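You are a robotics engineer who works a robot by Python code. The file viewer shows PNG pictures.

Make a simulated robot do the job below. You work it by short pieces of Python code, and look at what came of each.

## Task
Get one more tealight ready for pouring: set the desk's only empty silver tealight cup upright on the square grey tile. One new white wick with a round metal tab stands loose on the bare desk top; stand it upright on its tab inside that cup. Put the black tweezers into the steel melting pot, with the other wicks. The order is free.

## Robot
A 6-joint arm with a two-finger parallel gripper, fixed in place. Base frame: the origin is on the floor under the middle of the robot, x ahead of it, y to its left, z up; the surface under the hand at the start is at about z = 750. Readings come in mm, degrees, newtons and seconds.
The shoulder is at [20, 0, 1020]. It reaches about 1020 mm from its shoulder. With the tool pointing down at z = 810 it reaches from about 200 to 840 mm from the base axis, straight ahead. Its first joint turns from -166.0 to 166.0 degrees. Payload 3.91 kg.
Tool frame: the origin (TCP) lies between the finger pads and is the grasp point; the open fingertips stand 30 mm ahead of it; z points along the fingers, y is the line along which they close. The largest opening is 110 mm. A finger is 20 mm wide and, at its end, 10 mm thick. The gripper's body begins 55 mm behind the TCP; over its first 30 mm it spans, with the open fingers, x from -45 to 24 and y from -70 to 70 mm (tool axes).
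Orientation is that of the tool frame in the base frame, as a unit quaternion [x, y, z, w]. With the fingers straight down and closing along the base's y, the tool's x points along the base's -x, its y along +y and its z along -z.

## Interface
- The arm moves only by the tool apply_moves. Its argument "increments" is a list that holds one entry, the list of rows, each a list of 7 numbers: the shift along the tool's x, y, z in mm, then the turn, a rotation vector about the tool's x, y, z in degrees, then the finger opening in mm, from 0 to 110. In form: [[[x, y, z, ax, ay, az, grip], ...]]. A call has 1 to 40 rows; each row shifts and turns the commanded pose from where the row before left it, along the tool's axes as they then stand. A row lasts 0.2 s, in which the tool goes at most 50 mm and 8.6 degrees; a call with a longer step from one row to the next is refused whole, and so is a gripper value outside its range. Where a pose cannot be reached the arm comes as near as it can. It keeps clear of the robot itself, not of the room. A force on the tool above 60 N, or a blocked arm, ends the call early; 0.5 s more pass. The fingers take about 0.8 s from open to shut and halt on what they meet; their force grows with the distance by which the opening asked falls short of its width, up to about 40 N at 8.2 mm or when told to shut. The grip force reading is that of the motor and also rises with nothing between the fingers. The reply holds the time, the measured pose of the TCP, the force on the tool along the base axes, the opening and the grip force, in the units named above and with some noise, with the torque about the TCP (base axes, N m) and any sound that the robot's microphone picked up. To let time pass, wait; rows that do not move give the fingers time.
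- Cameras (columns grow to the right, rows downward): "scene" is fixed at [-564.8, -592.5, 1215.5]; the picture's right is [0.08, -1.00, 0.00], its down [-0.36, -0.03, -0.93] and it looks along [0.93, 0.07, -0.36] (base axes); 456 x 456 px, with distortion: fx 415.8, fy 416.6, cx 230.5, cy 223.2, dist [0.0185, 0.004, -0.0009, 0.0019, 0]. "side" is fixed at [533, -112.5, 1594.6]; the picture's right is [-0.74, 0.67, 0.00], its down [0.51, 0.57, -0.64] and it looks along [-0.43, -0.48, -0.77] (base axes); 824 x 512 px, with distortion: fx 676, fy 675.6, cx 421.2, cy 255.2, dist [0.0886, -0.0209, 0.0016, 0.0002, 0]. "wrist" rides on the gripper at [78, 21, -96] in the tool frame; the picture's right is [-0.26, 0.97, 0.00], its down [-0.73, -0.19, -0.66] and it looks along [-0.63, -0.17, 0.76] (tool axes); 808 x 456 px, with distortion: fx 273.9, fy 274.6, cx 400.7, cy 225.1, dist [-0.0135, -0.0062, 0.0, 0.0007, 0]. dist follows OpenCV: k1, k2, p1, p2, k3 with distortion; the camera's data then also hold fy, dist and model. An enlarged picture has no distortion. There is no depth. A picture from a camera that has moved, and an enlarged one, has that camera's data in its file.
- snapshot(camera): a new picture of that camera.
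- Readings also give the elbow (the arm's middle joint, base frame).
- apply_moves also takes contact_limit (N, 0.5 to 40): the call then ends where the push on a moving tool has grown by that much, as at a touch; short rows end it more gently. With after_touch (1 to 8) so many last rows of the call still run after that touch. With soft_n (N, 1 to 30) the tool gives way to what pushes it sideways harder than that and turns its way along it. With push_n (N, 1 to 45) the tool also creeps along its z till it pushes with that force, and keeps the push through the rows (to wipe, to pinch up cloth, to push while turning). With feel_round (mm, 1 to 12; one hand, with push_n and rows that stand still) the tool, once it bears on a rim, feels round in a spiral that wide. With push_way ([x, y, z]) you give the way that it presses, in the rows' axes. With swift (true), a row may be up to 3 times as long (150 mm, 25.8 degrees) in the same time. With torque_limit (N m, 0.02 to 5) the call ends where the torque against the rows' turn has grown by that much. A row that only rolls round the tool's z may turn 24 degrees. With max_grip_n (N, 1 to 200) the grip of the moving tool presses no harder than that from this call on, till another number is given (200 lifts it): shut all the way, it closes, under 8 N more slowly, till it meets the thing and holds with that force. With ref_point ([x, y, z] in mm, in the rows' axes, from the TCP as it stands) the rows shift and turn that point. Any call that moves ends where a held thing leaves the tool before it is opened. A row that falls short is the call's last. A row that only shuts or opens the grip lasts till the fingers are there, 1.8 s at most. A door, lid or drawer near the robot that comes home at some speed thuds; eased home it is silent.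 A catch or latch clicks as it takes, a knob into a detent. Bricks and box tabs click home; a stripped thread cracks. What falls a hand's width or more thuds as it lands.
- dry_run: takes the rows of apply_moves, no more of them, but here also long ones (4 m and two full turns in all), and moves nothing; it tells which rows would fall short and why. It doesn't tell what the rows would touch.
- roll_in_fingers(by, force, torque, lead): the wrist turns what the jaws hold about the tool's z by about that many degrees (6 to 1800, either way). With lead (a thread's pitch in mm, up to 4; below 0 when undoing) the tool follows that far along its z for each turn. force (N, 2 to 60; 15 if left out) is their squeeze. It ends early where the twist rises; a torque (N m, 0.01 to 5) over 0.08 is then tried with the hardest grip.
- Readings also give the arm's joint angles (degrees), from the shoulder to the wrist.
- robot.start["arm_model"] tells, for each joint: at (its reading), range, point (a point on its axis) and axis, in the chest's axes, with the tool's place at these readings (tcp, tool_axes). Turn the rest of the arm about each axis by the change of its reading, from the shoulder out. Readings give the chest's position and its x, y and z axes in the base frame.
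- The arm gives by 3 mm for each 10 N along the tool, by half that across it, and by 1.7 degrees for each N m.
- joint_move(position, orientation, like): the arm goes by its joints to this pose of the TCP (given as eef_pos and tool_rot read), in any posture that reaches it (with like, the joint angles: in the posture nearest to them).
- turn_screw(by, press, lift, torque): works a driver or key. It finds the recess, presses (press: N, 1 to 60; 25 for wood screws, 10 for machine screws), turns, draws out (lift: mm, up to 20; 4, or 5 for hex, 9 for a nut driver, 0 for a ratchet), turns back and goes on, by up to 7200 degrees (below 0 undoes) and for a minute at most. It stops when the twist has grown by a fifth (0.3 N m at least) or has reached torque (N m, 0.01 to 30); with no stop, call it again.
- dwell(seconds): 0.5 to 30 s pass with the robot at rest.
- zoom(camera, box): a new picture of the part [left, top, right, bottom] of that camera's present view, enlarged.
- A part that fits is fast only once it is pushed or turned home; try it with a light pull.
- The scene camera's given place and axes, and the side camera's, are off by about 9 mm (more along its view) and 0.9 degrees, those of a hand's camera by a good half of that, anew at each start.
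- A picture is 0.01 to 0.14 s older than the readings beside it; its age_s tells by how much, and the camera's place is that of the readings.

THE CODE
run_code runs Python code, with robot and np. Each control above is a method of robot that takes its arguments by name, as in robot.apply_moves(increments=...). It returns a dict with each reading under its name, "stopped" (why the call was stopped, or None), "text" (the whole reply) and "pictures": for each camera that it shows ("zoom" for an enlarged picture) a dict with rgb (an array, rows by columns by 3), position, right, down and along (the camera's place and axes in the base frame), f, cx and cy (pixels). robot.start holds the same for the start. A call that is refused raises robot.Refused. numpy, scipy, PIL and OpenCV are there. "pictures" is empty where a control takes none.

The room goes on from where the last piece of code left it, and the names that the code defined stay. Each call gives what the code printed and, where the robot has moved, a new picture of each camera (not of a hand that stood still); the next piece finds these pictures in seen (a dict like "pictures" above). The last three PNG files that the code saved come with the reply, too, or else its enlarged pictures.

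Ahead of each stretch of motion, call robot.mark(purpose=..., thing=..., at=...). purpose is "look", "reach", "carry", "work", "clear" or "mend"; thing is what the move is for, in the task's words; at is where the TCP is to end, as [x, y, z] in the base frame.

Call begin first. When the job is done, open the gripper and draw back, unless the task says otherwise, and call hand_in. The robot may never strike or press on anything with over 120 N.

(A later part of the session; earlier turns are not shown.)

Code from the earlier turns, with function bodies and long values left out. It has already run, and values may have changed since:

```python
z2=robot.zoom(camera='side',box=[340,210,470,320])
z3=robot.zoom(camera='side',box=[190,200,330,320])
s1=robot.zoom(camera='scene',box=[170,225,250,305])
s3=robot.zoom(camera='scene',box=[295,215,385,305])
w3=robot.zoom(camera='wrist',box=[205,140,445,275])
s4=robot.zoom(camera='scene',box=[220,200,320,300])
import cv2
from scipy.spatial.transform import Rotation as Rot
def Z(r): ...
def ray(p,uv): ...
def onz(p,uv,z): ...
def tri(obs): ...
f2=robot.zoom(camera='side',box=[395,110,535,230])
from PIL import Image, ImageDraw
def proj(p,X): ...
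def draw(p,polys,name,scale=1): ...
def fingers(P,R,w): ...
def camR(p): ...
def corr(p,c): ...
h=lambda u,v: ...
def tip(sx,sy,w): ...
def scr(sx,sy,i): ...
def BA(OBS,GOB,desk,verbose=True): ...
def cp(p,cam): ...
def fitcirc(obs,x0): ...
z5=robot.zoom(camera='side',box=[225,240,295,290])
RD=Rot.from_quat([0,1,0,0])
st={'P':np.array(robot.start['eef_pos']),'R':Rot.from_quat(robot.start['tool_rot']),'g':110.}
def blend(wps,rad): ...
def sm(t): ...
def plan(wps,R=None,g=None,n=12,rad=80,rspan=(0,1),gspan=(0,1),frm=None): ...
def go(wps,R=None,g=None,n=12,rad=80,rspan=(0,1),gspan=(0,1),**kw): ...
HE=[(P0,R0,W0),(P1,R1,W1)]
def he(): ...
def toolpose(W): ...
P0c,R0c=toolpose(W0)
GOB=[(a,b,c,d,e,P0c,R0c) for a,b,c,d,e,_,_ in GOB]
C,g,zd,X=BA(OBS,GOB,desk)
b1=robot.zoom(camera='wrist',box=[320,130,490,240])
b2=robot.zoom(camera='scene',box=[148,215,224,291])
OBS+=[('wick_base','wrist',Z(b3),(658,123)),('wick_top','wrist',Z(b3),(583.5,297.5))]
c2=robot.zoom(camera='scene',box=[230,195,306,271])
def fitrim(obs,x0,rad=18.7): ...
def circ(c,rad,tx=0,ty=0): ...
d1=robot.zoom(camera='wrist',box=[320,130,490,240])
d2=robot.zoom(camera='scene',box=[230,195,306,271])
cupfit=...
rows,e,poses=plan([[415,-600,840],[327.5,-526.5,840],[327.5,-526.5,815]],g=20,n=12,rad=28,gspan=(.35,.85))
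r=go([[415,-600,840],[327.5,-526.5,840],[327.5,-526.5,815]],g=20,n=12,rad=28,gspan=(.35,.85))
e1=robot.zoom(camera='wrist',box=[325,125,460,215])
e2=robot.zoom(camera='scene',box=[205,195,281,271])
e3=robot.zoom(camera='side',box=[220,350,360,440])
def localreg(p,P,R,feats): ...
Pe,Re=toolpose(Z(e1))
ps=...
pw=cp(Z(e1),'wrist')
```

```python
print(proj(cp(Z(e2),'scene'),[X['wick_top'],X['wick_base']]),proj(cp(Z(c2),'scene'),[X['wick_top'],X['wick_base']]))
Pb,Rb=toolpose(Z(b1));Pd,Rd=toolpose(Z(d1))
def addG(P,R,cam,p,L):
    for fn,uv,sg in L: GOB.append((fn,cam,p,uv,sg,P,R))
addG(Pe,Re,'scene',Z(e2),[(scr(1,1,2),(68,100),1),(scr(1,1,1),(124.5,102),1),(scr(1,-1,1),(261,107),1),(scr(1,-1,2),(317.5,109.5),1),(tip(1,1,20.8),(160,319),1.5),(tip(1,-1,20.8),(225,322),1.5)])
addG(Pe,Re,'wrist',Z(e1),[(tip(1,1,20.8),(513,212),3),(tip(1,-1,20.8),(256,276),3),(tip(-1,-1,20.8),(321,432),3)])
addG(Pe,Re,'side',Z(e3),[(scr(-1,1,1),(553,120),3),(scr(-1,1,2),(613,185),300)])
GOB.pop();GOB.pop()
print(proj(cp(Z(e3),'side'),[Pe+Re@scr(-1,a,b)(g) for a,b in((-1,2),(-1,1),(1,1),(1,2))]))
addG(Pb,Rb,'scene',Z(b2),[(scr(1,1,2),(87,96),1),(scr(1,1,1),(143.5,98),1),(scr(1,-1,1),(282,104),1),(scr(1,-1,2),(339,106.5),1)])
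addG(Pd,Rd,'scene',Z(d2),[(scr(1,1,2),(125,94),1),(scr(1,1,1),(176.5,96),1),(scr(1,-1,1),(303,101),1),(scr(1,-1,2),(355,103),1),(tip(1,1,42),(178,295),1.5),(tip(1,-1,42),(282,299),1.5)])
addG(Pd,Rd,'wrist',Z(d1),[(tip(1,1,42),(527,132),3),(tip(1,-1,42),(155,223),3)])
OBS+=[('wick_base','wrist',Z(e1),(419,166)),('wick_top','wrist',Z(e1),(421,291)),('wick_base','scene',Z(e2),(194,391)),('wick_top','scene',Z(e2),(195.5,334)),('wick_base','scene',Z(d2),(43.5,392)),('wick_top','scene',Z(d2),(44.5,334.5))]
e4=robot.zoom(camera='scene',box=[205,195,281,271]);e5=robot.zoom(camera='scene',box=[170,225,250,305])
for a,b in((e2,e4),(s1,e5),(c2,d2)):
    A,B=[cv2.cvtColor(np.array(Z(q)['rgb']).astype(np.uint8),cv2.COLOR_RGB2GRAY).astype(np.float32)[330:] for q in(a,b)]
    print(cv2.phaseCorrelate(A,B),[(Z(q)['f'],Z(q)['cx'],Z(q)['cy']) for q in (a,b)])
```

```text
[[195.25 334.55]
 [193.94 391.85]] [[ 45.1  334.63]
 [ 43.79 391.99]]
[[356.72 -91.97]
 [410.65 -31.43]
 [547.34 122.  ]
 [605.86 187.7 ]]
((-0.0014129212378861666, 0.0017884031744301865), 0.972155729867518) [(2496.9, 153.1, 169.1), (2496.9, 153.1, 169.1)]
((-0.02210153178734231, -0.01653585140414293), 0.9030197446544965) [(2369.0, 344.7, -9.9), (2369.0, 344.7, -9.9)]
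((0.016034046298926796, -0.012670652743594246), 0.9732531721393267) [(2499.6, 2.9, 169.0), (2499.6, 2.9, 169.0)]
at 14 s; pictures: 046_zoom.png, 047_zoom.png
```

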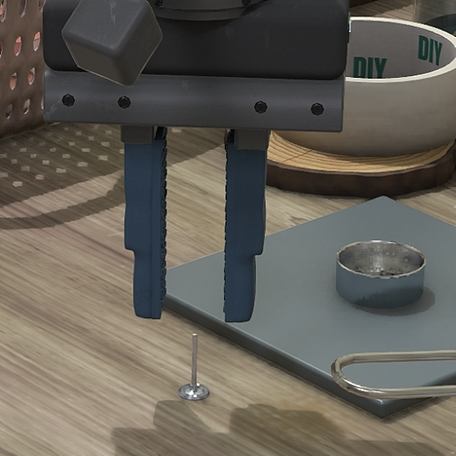

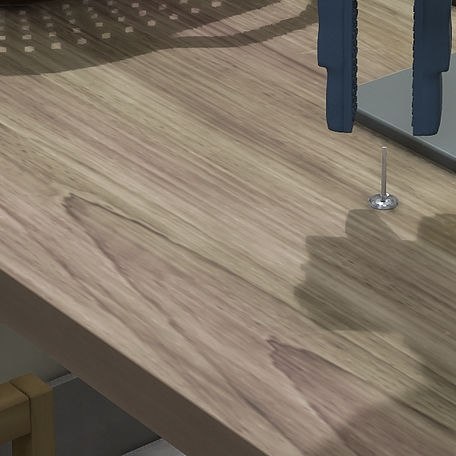

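```python
tgt=st['P']+[2.0,-0.4,-19.8]
robot.mark(purpose='reach',thing='new white wick',at=[float(v) for v in tgt])
r=go([tgt],g=12,n=5)
g1=robot.zoom(camera='wrist',box=[325,135,460,225])
g2=robot.zoom(camera='scene',box=[205,195,281,271])
print(toolpose(Z(g1))[0])
```

```text
aim [ 329.5 -526.9  795.2]
time: 15.0
eef_pos: [328.8, -526.6, 794.6]
tool_rot: [0.002, 1.0, -0.001, -0.001]
ft_force: [0.2, 0.1, -0.3]
wrist_torque: [-0.02, -0.02, 0.01]
gripper_width: 10.7
gripper_force: 0.1
joint angles: [59.6, 55.2, 0.0, 75.7, -0.1, 49.1, -59.3]
elbow: [185.4, -280.9, 1285.6]
joints allow a turn about the tool's z of: [230.0, -110.0]
chest position: [-0.2, -0.5, 1019.7]
chest axes: [[1.0, 0.0, 0.0], [0.0, 1.0, 0.0], [0.0, 0.0, 1.0]]
[ 328.43 -525.87  795.04]
at 15 s; pictures: scene, wrist, side, 049_zoom.png, 050_zoom.png
```

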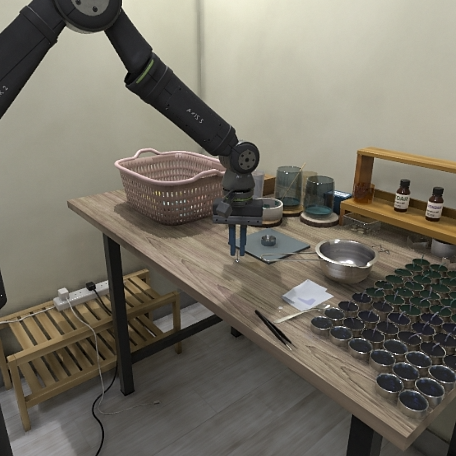

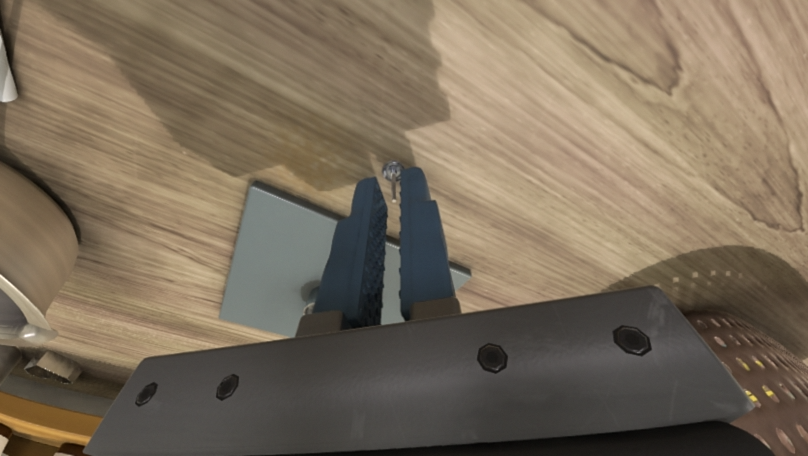

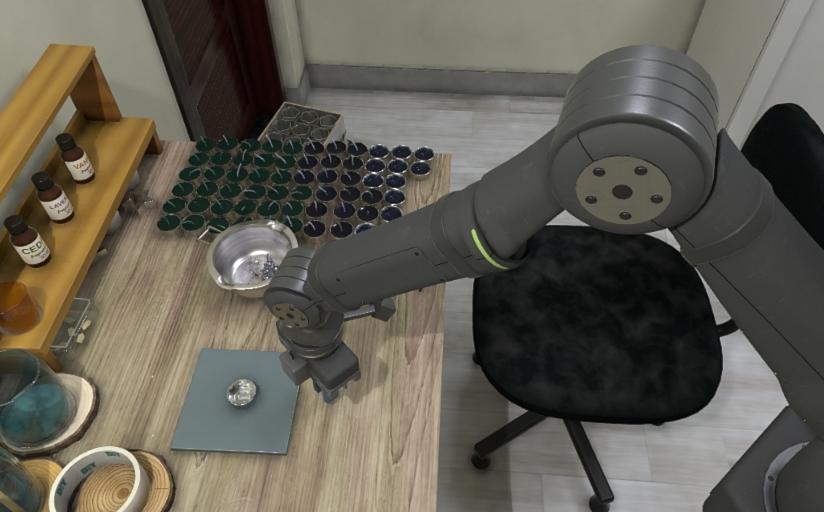

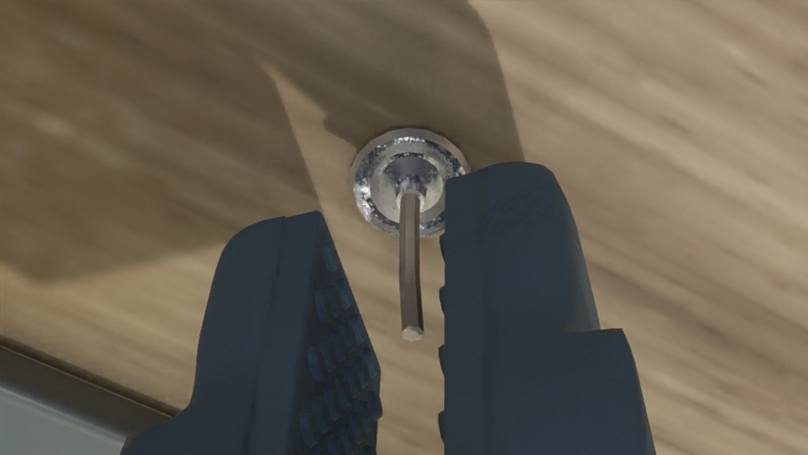

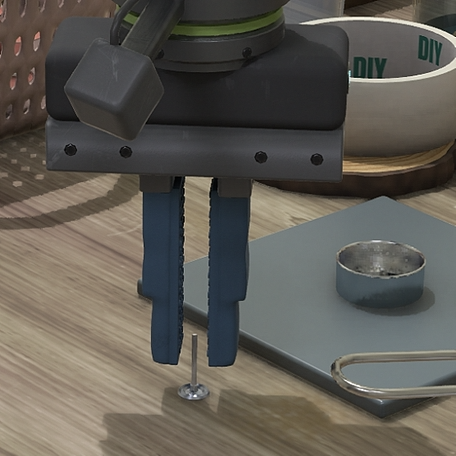

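```python
Pg,Rg=toolpose(Z(g1))
ps=localreg(cp(Z(g2),'scene'),Pg,Rg,[(scr(1,1,2),(70.5,150)),(scr(1,1,1),(126,152)),(scr(1,-1,1),(261.5,157)),(scr(1,-1,2),(317,159.5))])
pw=cp(Z(g1),'wrist')
for n,a,b in(('base',(411,183),(194,391)),('top',(413,333),(195.5,334))):
    Xw,res=tri([(pw,a),(ps,b)]);t=Rg.T@(Xw-Pg);print(n,res,'tool',t)
if abs(t[1])<1.2 and 19.5<t[2]<23.5:
    r=robot.apply_moves(increments=[[[0,0,0,0,0,0,0]]],max_grip_n=7);st['g']=0;print(r['text'])
    h1=robot.zoom(camera='wrist',box=[325,135,460,225])
    h2=robot.zoom(camera='scene',box=[205,195,281,271])
```

```text
reg [[ 1.97  2.22  2.37  1.9 ]
 [-4.09 -4.32 -4.78 -4.54]]
base [0.1, 0.1] tool [ 2.27  0.21 43.8 ]
top [0.1, 0.1] tool [-0.09  0.14 20.06]
time: 15.7
eef_pos: [328.7, -526.6, 794.6]
tool_rot: [0.002, 1.0, -0.001, -0.001]
ft_force: [-0.3, 1.1, 0.0]
mean force: [-0.01, -0.07, 0.2]
wrist_torque: [-0.01, 0.0, -0.01]
gripper_width: 0.1
gripper_force: 22.5
joint angles: [59.6, 55.1, 0.0, 75.7, -0.1, 49.1, -59.3]
elbow: [185.4, -280.9, 1285.6]
joints allow a turn about the tool's z of: [230.0, -110.0]
chest position: [-0.2, -0.5, 1019.7]
chest axes: [[1.0, 0.0, 0.0], [0.0, 1.0, 0.0], [0.0, 0.0, 1.0]]
at 16 s; pictures: scene, wrist, side, 053_zoom.png, 054_zoom.png
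```

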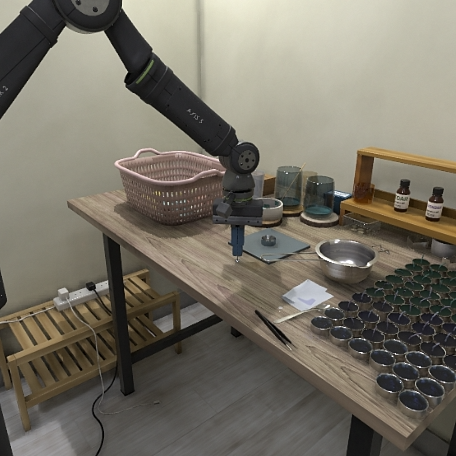

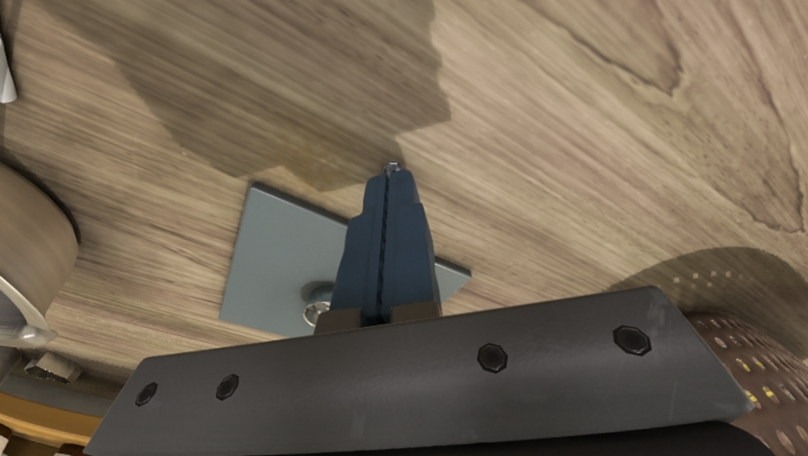

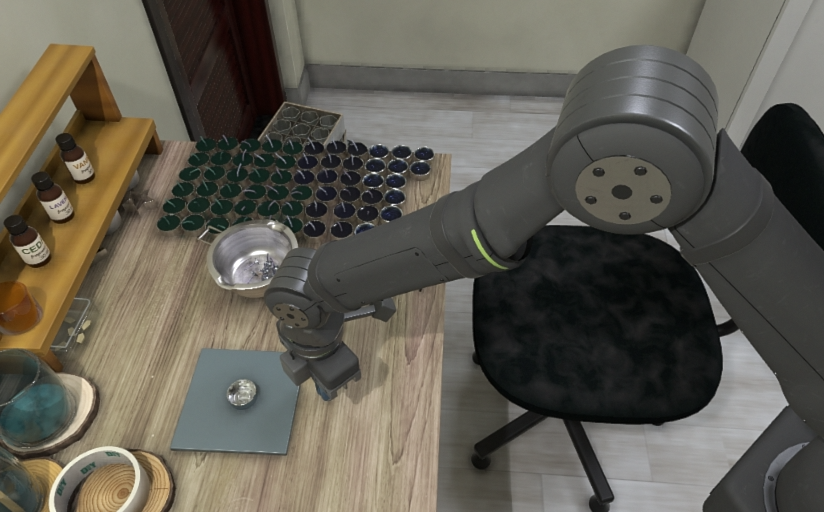

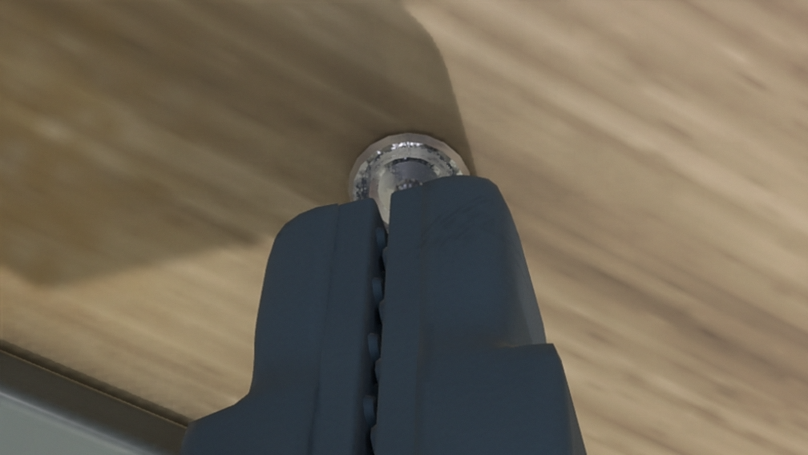

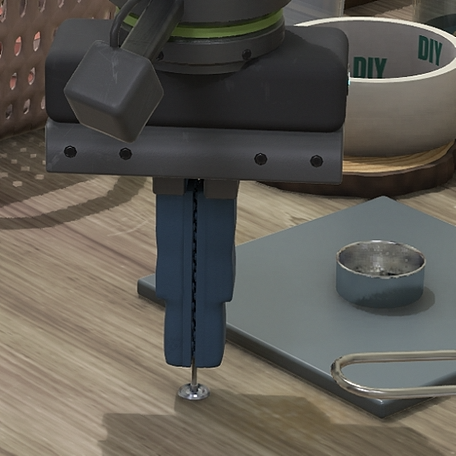

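```python
robot.mark(purpose='carry',thing='new white wick',at=[417,-600,803.5])
p=st['P']
r=go([[p[0],p[1],845],[417,-600,845],[417,-600,826]],n=13,rad=30)
i1=robot.zoom(camera='wrist',box=[325,120,460,210])
i2=robot.zoom(camera='scene',box=[230,180,306,256])
i3=robot.zoom(camera='side',box=[190,360,290,430])
print(toolpose(Z(i1))[0])
```

```text
aim [ 417. -600.  826.]
time: 18.7
eef_pos: [416.0, -601.0, 823.9]
tool_rot: [0.002, 1.0, -0.001, -0.001]
ft_force: [-0.4, 0.7, 0.4]
wrist_torque: [0.02, -0.03, -0.04]
gripper_width: 0.1
gripper_force: 20.3
joint angles: [56.5, 65.1, 0.0, 49.6, -0.1, 65.3, -56.3]
elbow: [221.7, -306.5, 1226.0]
joints allow a turn about the tool's z of: [220.0, -110.0]
chest position: [-0.2, -0.5, 1019.7]
chest axes: [[1.0, 0.0, 0.0], [0.0, 1.0, 0.0], [0.0, 0.0, 1.0]]
[ 418.19 -600.28  825.08]
at 19 s; pictures: scene, wrist, side, 057_zoom.png, 058_zoom.png, 059_zoom.png
```

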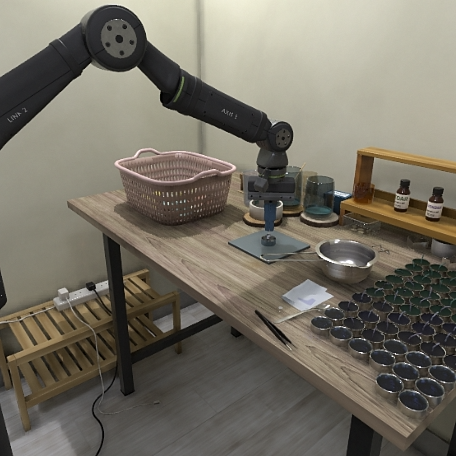

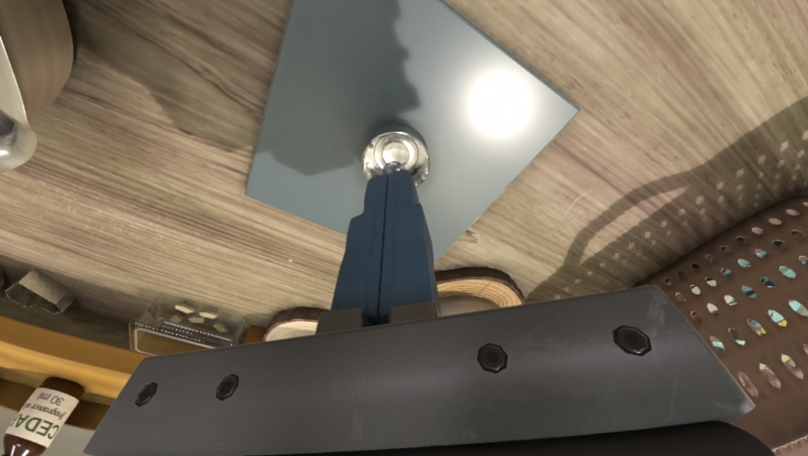

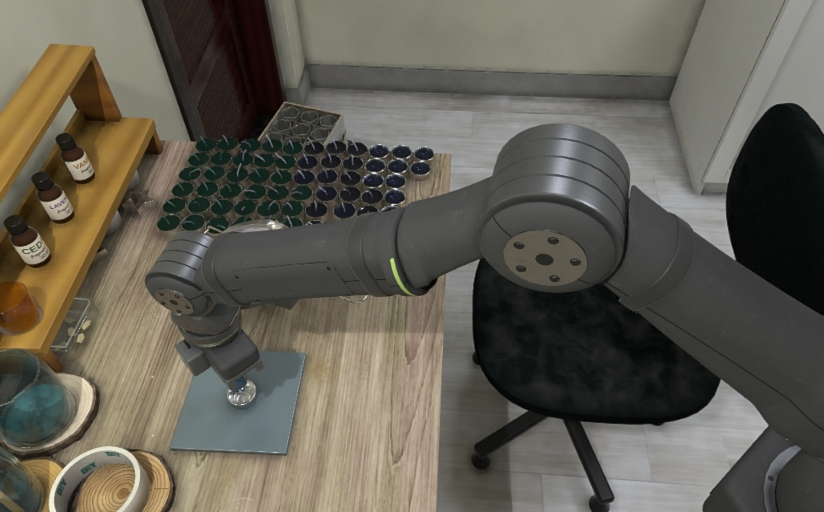

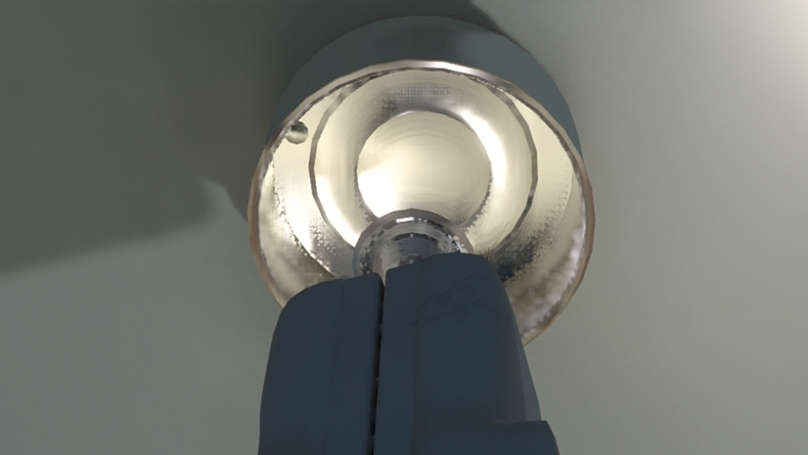

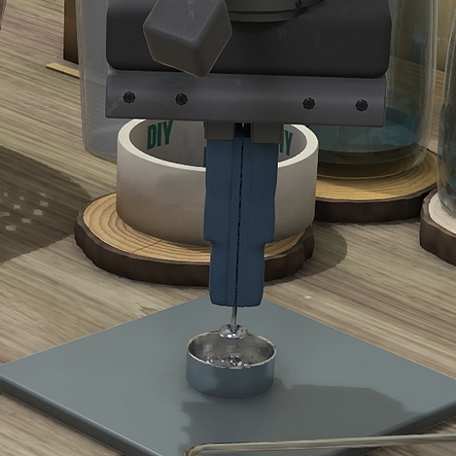

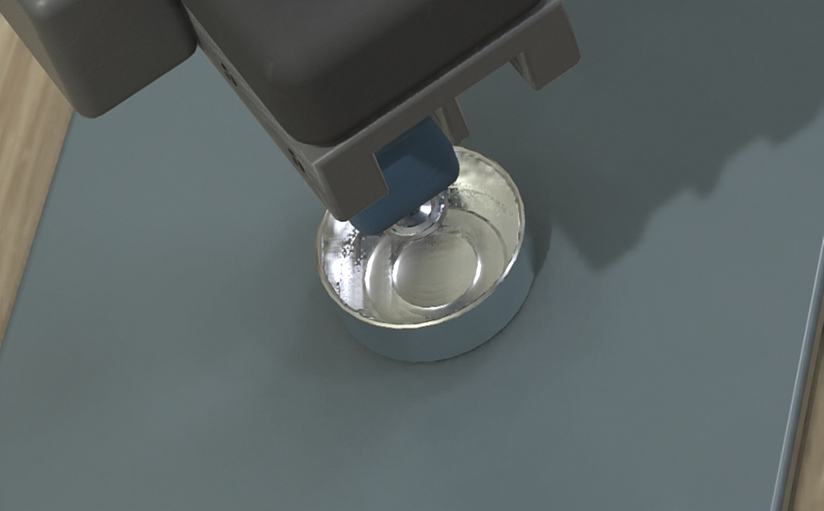

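```python
pS=cp(Z(i2),'scene');pD=cp(Z(i3),'side');pW=cp(Z(i1),'wrist')
rim=fitrim([(pD,[(316,245),(524,225),(400,328),(456,146),(340,305),(490,293)]),(cp(Z(e3),'side'),[(57,245),(145,167),(219,230),(130,310)]),(cp(Z(e2),'scene'),[(336,259),(380,240),(425,259),(380,277.5)])],[417,-600,774,0,0]);print('rim',rim)
print('tab',tri([(pS,(233.5,332)),(pD,(414,208))]))
Pi,Ri=toolpose(Z(i1))
print('rim wrist',fitrim([(pW,[(248,215),(420,60),(595,215),(300,103),(545,108),(275,297),(560,312)])],[417,-600,774,0,0]),Pi)
ps=localreg(pS,Pi,Ri,[(scr(1,1,2),(129.5,97)),(scr(1,1,1),(181.5,99)),(scr(1,-1,1),(309,103.5)),(scr(1,-1,2),(361.5,105.5))])
Xw,res=tri([(pW,(413,265)),(ps,(233.5,332))]);print(Xw,res,Ri.T@(Xw-Pi))
im=Image.fromarray(np.array(Z(i2)['rgb']).astype(np.uint8)).crop((170,280,300,410)).resize((780,780),Image.BICUBIC);im.save('o0.png')
```

```text
rim (array([ 415.07, -598.47,  774.85]), array([-0.77,  1.26]), array([ 0.3,  0.1,  0.2,  0.2,  0.4, -0.7, -0.3,  0.2,  0.7,  0.2,  0.2,
        0.3, -0.1,  0.4]))
tab (array([ 414.14, -599.28,  782.76]), [0.1, 0.1])
rim wrist (array([ 416.16, -599.14,  774.65]), array([ 0.81, -0.58]), array([ 0.1, -0. , -0.1, -0.1,  0.1, -0.1,  0.1])) [ 418.19 -600.28  825.08]
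reg [[-1.9  -1.92 -1.77 -1.9 ]
 [-2.43 -2.24 -2.17 -2.  ]]
[ 416.95 -600.21  780.62] [0.0, 0.0] [ 1.2   0.18 44.46]
at 19 s; pictures: o0.png
```

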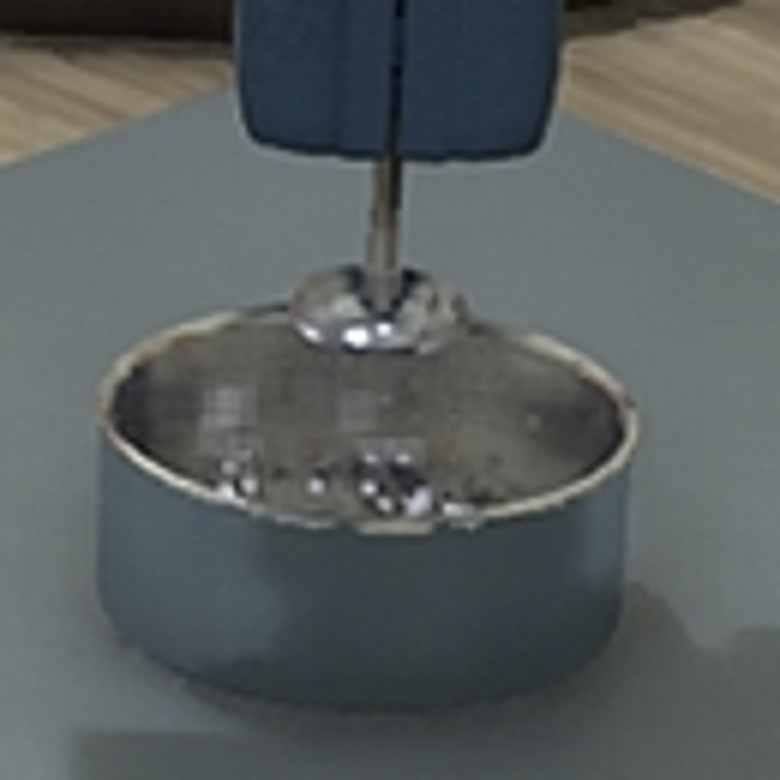

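```python
tgt=st['P']+[0,0.8,-20]
robot.mark(purpose='carry',thing='new white wick',at=[float(v) for v in tgt])
r=go([tgt],n=7,contact_limit=2.0)
j1=robot.zoom(camera='wrist',box=[325,120,460,210])
j2=robot.zoom(camera='scene',box=[230,180,306,256])
j3=robot.zoom(camera='side',box=[190,360,290,430])
print(toolpose(Z(j1))[0])
def gray(q): return cv2.cvtColor(np.array(Z(q)['rgb']).astype(np.uint8),cv2.COLOR_RGB2GRAY).astype(np.float32)
def track(a,b,box):
    l,t,rr,bb=box;m=cv2.matchTemplate(gray(b),gray(a)[t:bb,l:rr],cv2.TM_CCOEFF_NORMED);_,v,_,(x,y)=cv2.minMaxLoc(m)
    sub=lambda p,q,s:.5*(p-s)/(p-2*q+s)
    return x+sub(*m[y,x-1:x+2])-l,y+sub(*m[y-1:y+2,x])-t,v
print(track(i2,j2,(115,70,378,116)))
```

```text
aim [ 417.  -599.2  806. ]
time: 20.5
eef_pos: [416.7, -599.5, 805.4]
tool_rot: [0.002, 1.0, -0.001, -0.001]
ft_force: [-1.2, 0.3, 0.9]
wrist_torque: [0.0, 0.02, -0.03]
gripper_width: 0.1
gripper_force: 20.5
joint angles: [56.5, 66.5, 0.0, 49.9, -0.1, 63.5, -56.2]
elbow: [227.4, -310.3, 1216.8]
joints allow a turn about the tool's z of: [220.0, -110.0]
chest position: [-0.2, -0.5, 1019.7]
chest axes: [[1.0, 0.0, 0.0], [0.0, 1.0, 0.0], [0.0, 0.0, 1.0]]
[ 417.16 -599.67  805.67]
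(np.float32(-5.682808), np.float32(46.79754), 0.9344412088394165)
at 21 s; pictures: scene, wrist, side, 062_zoom.png, 063_zoom.png, 064_zoom.png
```

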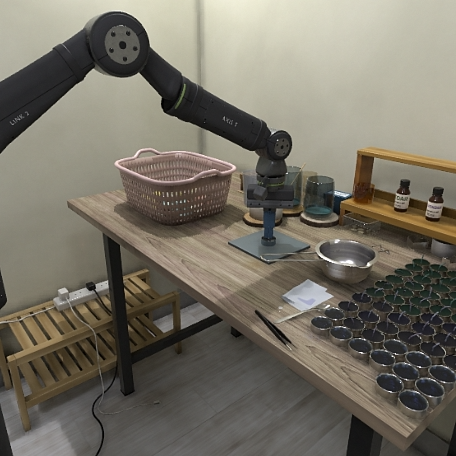

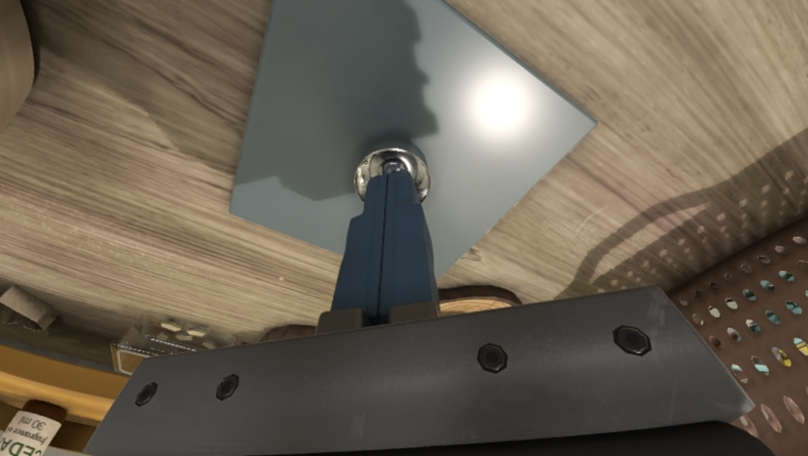

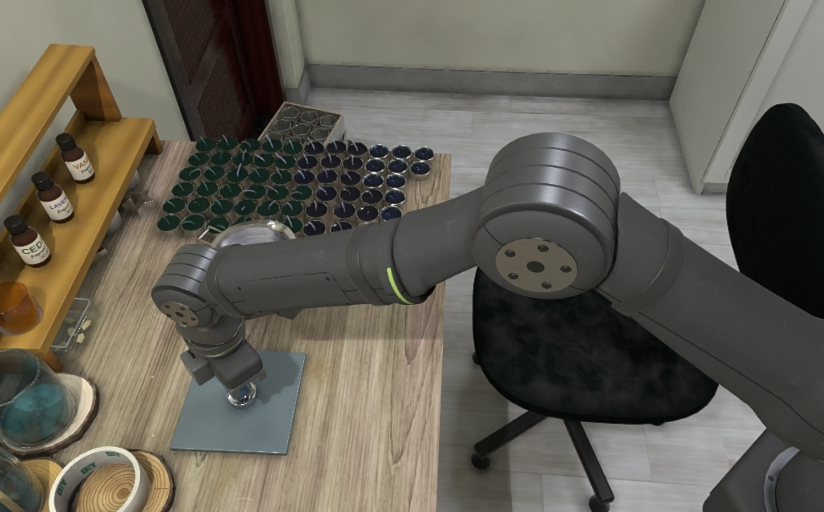

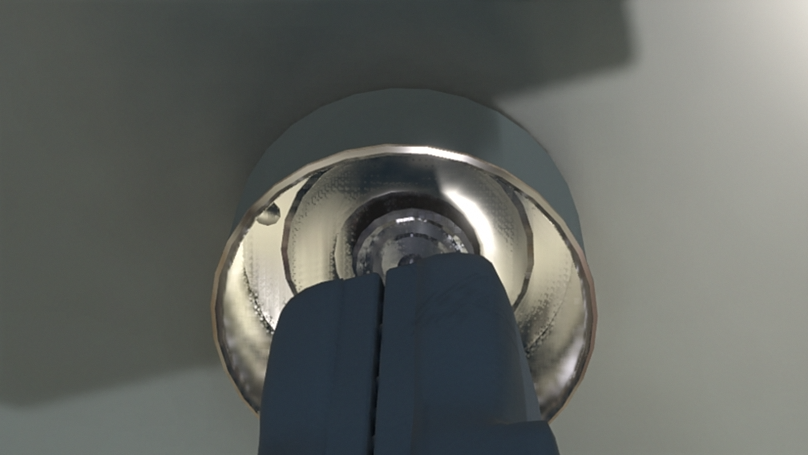

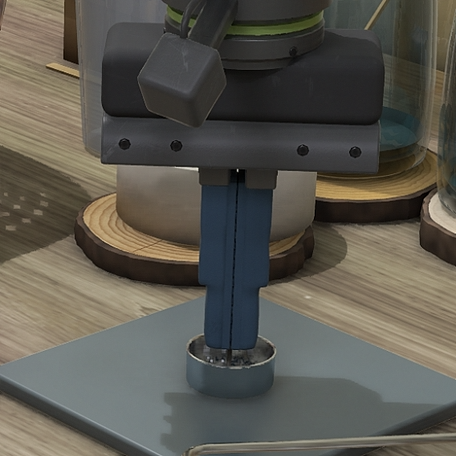

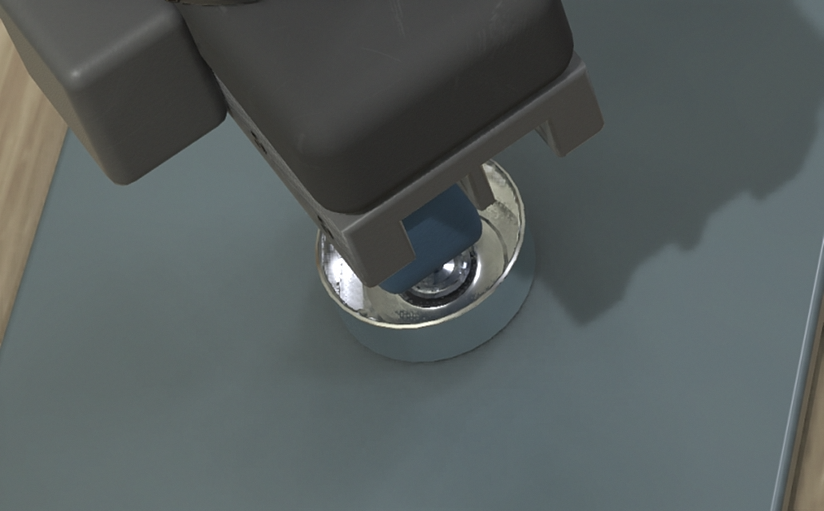

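```python
Pj,Rj=toolpose(Z(j1));pW=cp(Z(j1),'wrist')
f=fitrim([(pW,[(211,310),(402,145),(599,315),(275,187),(535,192),(240,392),(570,397)])],[417,-600,774,0,0]);print(f,Rj.T@(f[0]-Pj))
# tab outline at pickup (on desk) and now, in tool frame; rim at cup grasp (on desk)
print('cup on desk, rim',Rb.T@(fitrim([(cp(Z(b1),'wrist'),[(189,280),(355,151),(522,290),(358,430),(240,187),(470,190),(230,380),(480,385)])],[284,-412,765,0,0])[0]-Pb))
for hh in (13.5,14.5,15.5):
    q=proj(pW,circ(f[0]-[0,0,hh],18.4));print(hh,q[np.argmin(q[:,1])])
ps=localreg(cp(Z(j2),'scene'),Pj,Rj,[(scr(1,1,2),(124,144)),(scr(1,1,1),(176,146)),(scr(1,-1,1),(303,150.3)),(scr(1,-1,2),(355.5,152.3))])
f2_=fitrim([(pW,[(211,310),(402,145),(599,315),(275,187),(535,192),(240,392),(570,397)]),(ps,[(186,348),(276,349.5),(231,368)])],[417,-600,774,0,0]);print(f2_,Rj.T@(f2_[0]-Pj))
```

```text
(array([ 414.55, -599.71,  775.12]), array([ 1.74, -0.39]), array([ 0.3,  1.1,  0.6, -0.7, -0.9, -0.1, -0.3])) [ 2.62  0.05 30.56]
cup on desk, rim [-0.62 -0.34 19.26]
13.5 [404.5   84.69]
14.5 [404.77  80.5 ]
15.5 [405.03  76.36]
reg [[-4.18 -3.87 -3.4  -3.21]
 [-2.44 -2.32 -2.61 -2.51]]
(array([ 415.16, -599.92,  774.22]), array([-0.34,  0.07]), array([ 1.9, -0. ,  2.3, -0.5, -0.5, -0.4, -0.6,  0.2,  1. ,  2.2])) [ 2.01 -0.16 31.46]
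at 21 s; pictures: none, as the robot has not moved
```

```python
robot.mark(purpose='clear',thing='new white wick',at=[417,-599,850])
r=robot.apply_moves(increments=[[[0,0,0,0,0,0,10]]]);st['g']=10;print(r['text'])
k1=robot.zoom(camera='wrist',box=[325,130,460,220])
k2=robot.zoom(camera='scene',box=[230,180,306,256])
k3=robot.zoom(camera='scene',box=[240,285,316,361])
```

```text
time: 21.3
eef_pos: [416.6, -599.4, 805.4]
tool_rot: [0.002, 1.0, -0.001, -0.001]
ft_force: [-0.8, 0.5, 0.1]
mean force: [0.05, 0.0, -0.24]
wrist_torque: [0.01, -0.02, -0.01]
gripper_width: 9.9
gripper_force: 0.0
joint angles: [56.5, 66.5, 0.0, 49.9, -0.1, 63.5, -56.2]
elbow: [227.4, -310.3, 1216.8]
joints allow a turn about the tool's z of: [220.0, -110.0]
chest position: [-0.2, -0.5, 1019.7]
chest axes: [[1.0, 0.0, 0.0], [0.0, 1.0, 0.0], [0.0, 0.0, 1.0]]
at 21 s; pictures: scene, wrist, side, 067_zoom.png, 068_zoom.png, 069_zoom.png
```

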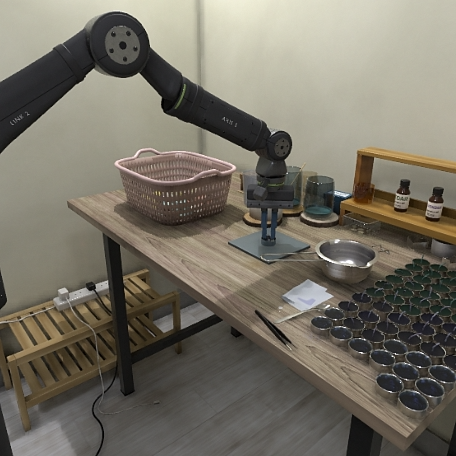

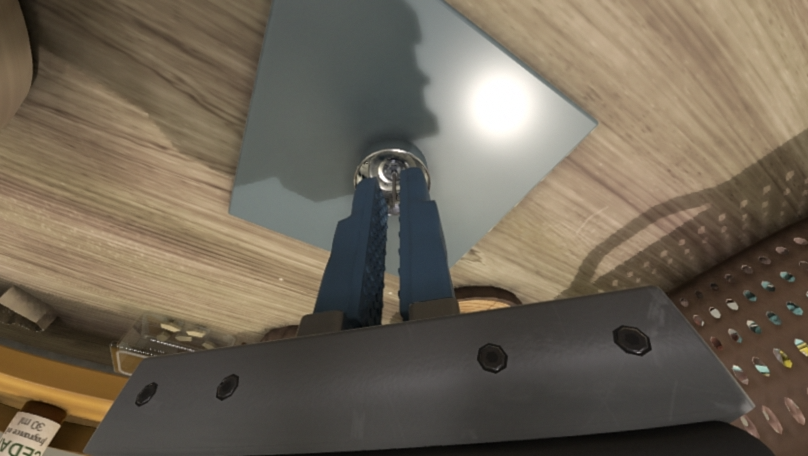

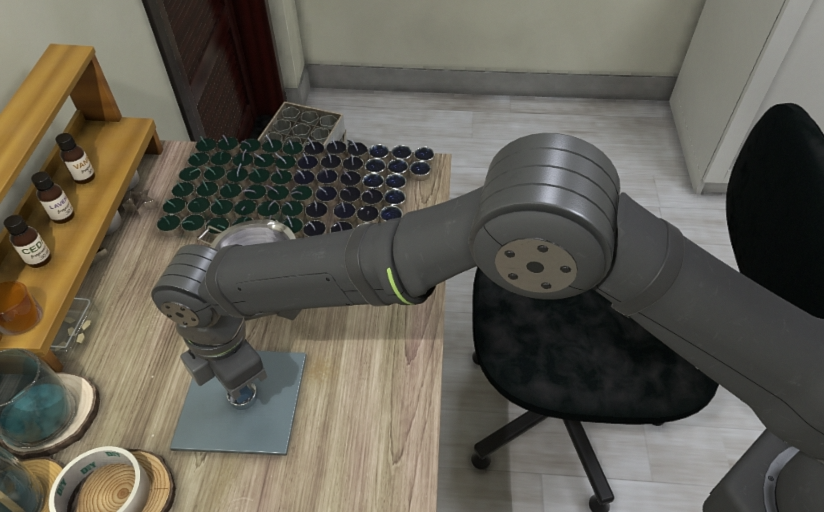

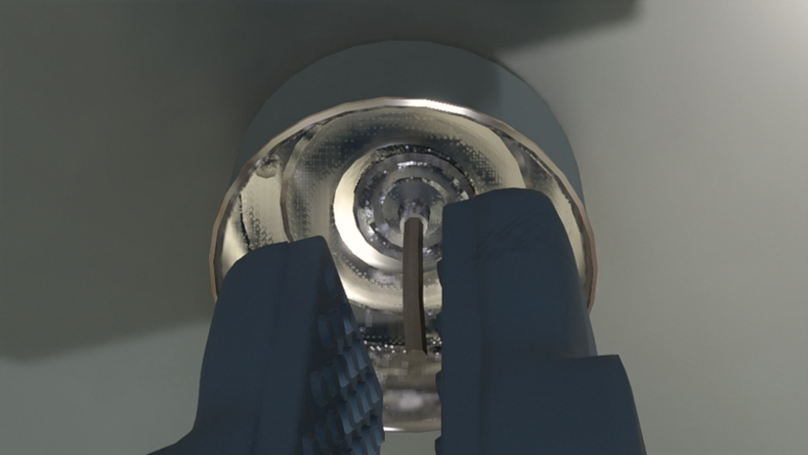

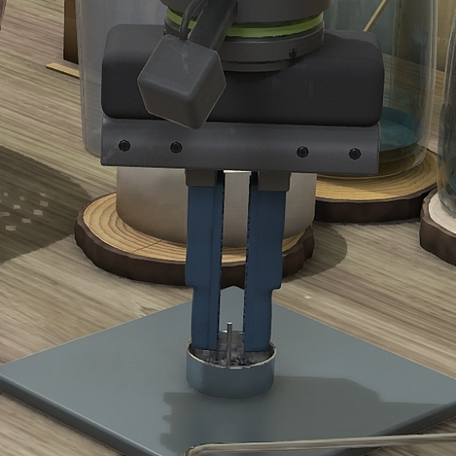

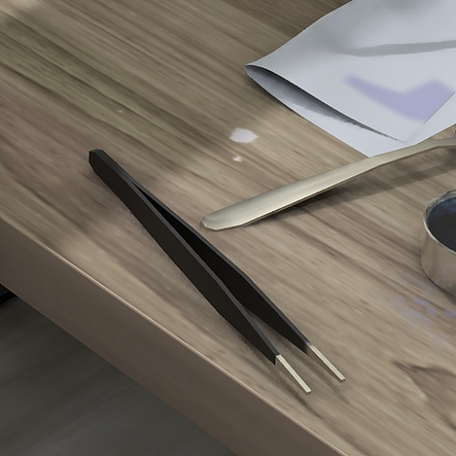

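```python
pz=cp(Z(z3),'side');ps3=cp(Z(s3),'scene');pw3=cp(Z(w3),'wrist')
print('outer',fitcirc([(pz,[(187,250),(206,187),(250,138),(330,97),(400,84),(545,135),(570,205),(555,270),(500,329),(430,363),(360,378)]),(ps3,[(104,170),(125,139),(300,131),(390,160),(427,205),(410,238),(250,255),(160,228)]),(pw3,[(160,137),(250,161),(312,213),(336,275)])],[200,-780,805,70])[0])
print('handle end',tri([(cp(Z(z2),'side'),(232,405)),(cp(Z(s4),'scene'),(188,262)),(pw3,(481,44))]))
pz5=cp(Z(z5),'side')
for n,(uv,z) in dict(a=((497,240),754),b=((558,283),754),c=((470,308),754),d=((555,355),754),e=((467,378),754),atop=((489,139),778),btop=((511,177),777),ctop=((453,232),778),etop=((402,306),774),lie1=((382,217),759),lie1e=((251,305),754),lie2=((358,342),759),lie2e=((275,442),755)).items(): print(n,onz(pz5,uv,z))
E=X['tw_end'].copy();Tt=(X['tw_tipA']+X['tw_tipB'])/2;u=Tt-E;u[2]=0;Ltw=np.linalg.norm(u);u/=Ltw;az=np.degrees(np.arctan2(u[1],u[0]))%360;print(Ltw,az)
def toolR(az,lean): # tool x toward az; lean>0: fingertips point toward az
    a=np.radians(az);l=np.radians(lean);u=np.array([np.cos(a),np.sin(a),0]);zz=np.array([0,0,1.])
    x=np.cos(l)*u+np.sin(l)*zz;z=np.sin(l)*u-np.cos(l)*zz
    return Rot.from_matrix(np.c_[x,np.cross(z,x),z])
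Rg_=toolR(az,20)
corner=E+11*u;corner[2]=zd+1
Pg_=corner-Rg_.apply([-10,0,29.5]);print('grasp TCP',Pg_)
hov=Pg_+[0,0,20]
rows,e,poses=plan([[417,-599.2,890],[hov[0],hov[1],890],hov],Rg_,20,18,rad=60,rspan=(.1,.85),gspan=(.15,.6))
print(robot.dry_run(increments=[rows])['text'])
for azr,ln in((270,-8),(272,-10),(275,-8)):
    Rr=toolR(azr,ln);ur=np.array([np.cos(np.radians(azr)),np.sin(np.radians(azr)),0])
    Pr=np.array([283,-767,812])-60*ur-Rr.apply([-10,0,29.5])
    rows2,e2_,_=plan([[hov[0],hov[1],900],Pr+[0,0,70],Pr],Rr,0,18,frm=e,rspan=(.2,.8))
    print(Pr,robot.dry_run(increments=[rows+rows2])['text'])
for P,R in poses: print(P,P+R.apply([-10,0,30]))
```

```text
outer [ 282.83 -766.98  809.21   67.36]
handle end (array([ 211.78, -583.13,  819.85]), [0.3, 0.3, 0.5])
a [ 259.17 -777.99  754.  ]
b [ 256.87 -764.51  754.  ]
c [ 269.82 -769.33  754.  ]
d [ 265.17 -752.91  754.  ]
e [ 277.77 -758.06  754.  ]
atop [ 256.83 -776.46  778.  ]
btop [ 258.19 -768.69  777.  ]
ctop [ 271.13 -764.57  778.  ]
etop [ 283.57 -760.7   774.  ]
lie1 [ 271.6  -789.68  759.  ]
lie1e [ 294.83 -792.2   754.  ]
lie2 [ 287.9 -771.1  759. ]
lie2e [ 306.74 -766.14  755.  ]
124.85691103666466 212.6251948046878
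grasp TCP [ 107.75 -582.3   783.56]
every row is in reach
[ 283.   -721.01  839.82] every row is in reach
[ 281.43 -722.    839.32] every row is in reach
[ 278.99 -721.18  839.82] every row is in reach
[ 417.   -599.2   809.88] [ 427.   -599.2   779.88]
[ 417.   -599.2   820.91] [ 427.   -599.2   790.91]
[ 416.68 -599.18  838.21] [ 426.68 -599.18  808.21]
[ 411.75 -598.91  860.23] [ 421.39 -598.82  830.11]
[ 394.74 -597.98  880.81] [ 403.52 -597.71  850.43]
[ 365.69 -596.4   889.65] [ 373.48 -595.97  859.  ]
[ 332.34 -594.57  890.  ] [ 339.03 -594.05  859.1 ]
[ 297.2  -592.65  890.  ] [ 302.71 -592.09  858.87]
[ 261.16 -590.69  890.  ] [ 265.47 -590.15  858.68]
[ 225.12 -588.72  890.  ] [ 228.22 -588.3   858.53]
[ 189.97 -586.8   890.  ] [ 191.9  -586.57  858.44]
[ 156.64 -584.98  889.41] [ 157.45 -584.99  857.8 ]
[ 127.98 -583.41  879.46] [ 127.79 -583.7   847.84]
[ 112.13 -582.54  857.95] [ 111.4  -583.01  826.34]
[ 107.91 -582.31  835.77] [ 107.19 -582.78  804.16]
[ 107.75 -582.3   818.47] [ 107.02 -582.77  786.86]
[ 107.75 -582.3   807.44] [ 107.02 -582.77  775.83]
[ 107.75 -582.3   803.56] [ 107.02 -582.77  771.95]
at 21 s; pictures: scene, wrist, side
```

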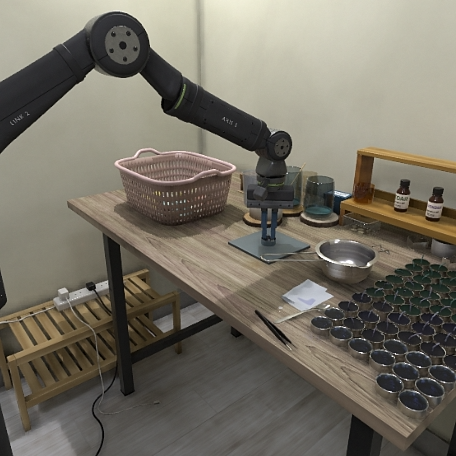

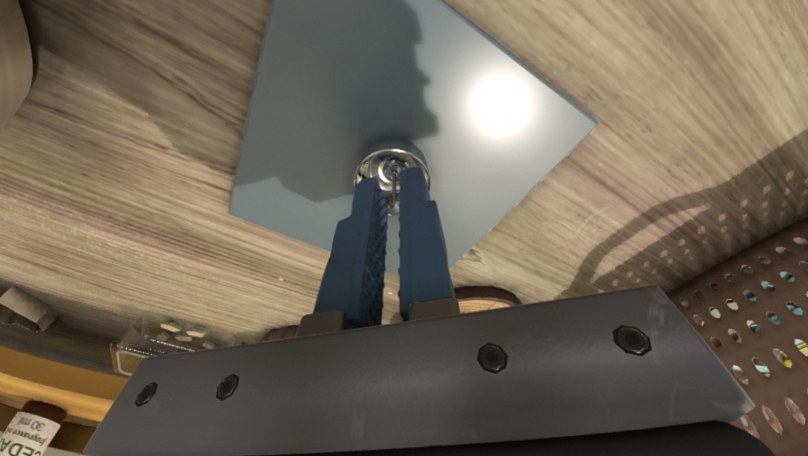

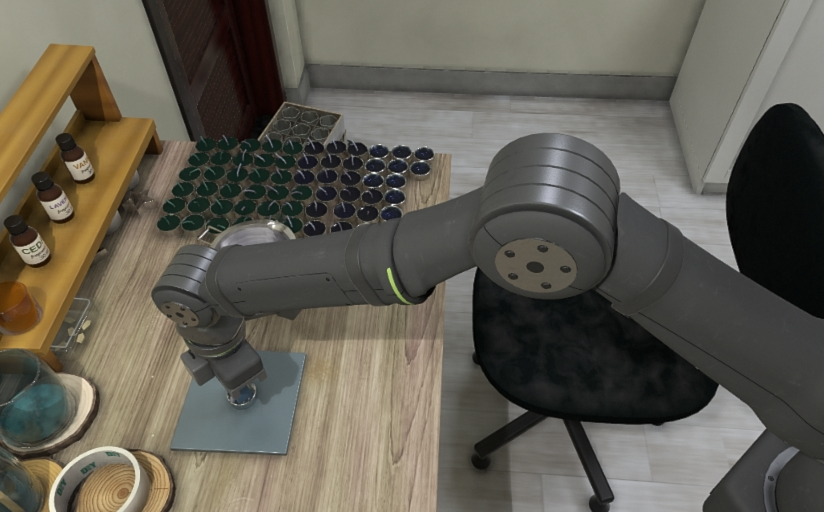

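```python
pz2=cp(Z(z2),'side')
H=np.array([onz(pz2,uv,z) for uv,z in[((0,275),812),((110,320),815),((212,358),819),((236,385),820),((222,417),820),((180,427),820),((100,400),817)]])
print(H);print(Rg_.inv().apply(H-Pg_))
# extent of the box on the tool's -x side
pf=cp(Z(f2),'side')
def onx(p,uv,x):
    o,d=ray(p,uv);o=R0c.T@(o-P0c);d=R0c.T@d;return o+d*(x-o[0])/d[0]
print([onx(pf,uv,-45) for uv in((211,113),(298,174))],onx(pf,(484,236),-24))
```

```text
[[ 232.11 -676.63  812.  ]
 [ 218.13 -637.06  815.  ]
 [ 205.2  -601.74  819.  ]
 [ 206.56 -588.14  820.  ]
 [ 217.29 -581.51  820.  ]
 [ 229.13 -586.99  820.  ]
 [ 239.99 -613.03  817.  ]]
[[ -40.9  -146.49  -45.15]
 [ -48.86 -105.63  -51.24]
 [ -55.15  -68.9   -57.79]
 [ -62.78  -58.18  -61.63]
 [ -74.63  -58.39  -65.94]
 [ -81.23  -69.39  -68.34]
 [ -77.66  -97.17  -63.85]]
[array([-45.  , -13.97, -60.93]), array([-45.  ,  16.14, -62.03])] [-24.    55.85 -57.52]
at 21 s; pictures: none, as the robot has not moved
```

```python
robot.mark(purpose='reach',thing='black tweezers',at=[float(v) for v in Pg_])
hov=Pg_+[0,0,16]
r=go([[417,-599.2,895],[hov[0],hov[1],895],hov],Rg_,20,19,rad=55,rspan=(.1,.85),gspan=(.15,.6))
m1=robot.zoom(camera='wrist',box=[250,60,530,220])
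m2=robot.zoom(camera='scene',box=[215,240,315,355])
m3=robot.zoom(camera='side',box=[190,360,290,430])
print(toolpose(Z(m1))[0])
```

```text
aim [ 107.75 -582.3   799.56]
time: 25.4
eef_pos: [107.4, -582.3, 800.7]
tool_rot: [-0.277, 0.946, -0.048, -0.164]
ft_force: [0.2, 0.9, -0.8]
wrist_torque: [0.02, 0.02, 0.01]
gripper_width: 19.8
gripper_force: 0.1
joint angles: [75.0, 51.6, 0.0, 85.0, -29.4, 41.0, -85.7]
elbow: [101.2, -303.2, 1304.8]
joints allow a turn about the tool's z of: [250.0, -80.0]
chest position: [-0.2, -0.6, 1019.7]
chest axes: [[1.0, 0.0, 0.0], [0.0, 1.0, 0.0001], [0.0, -0.0001, 1.0]]
[ 107.5 -581.1  799.2]
at 25 s; pictures: scene, wrist, side, 077_zoom.png, 078_zoom.png, 079_zoom.png
```

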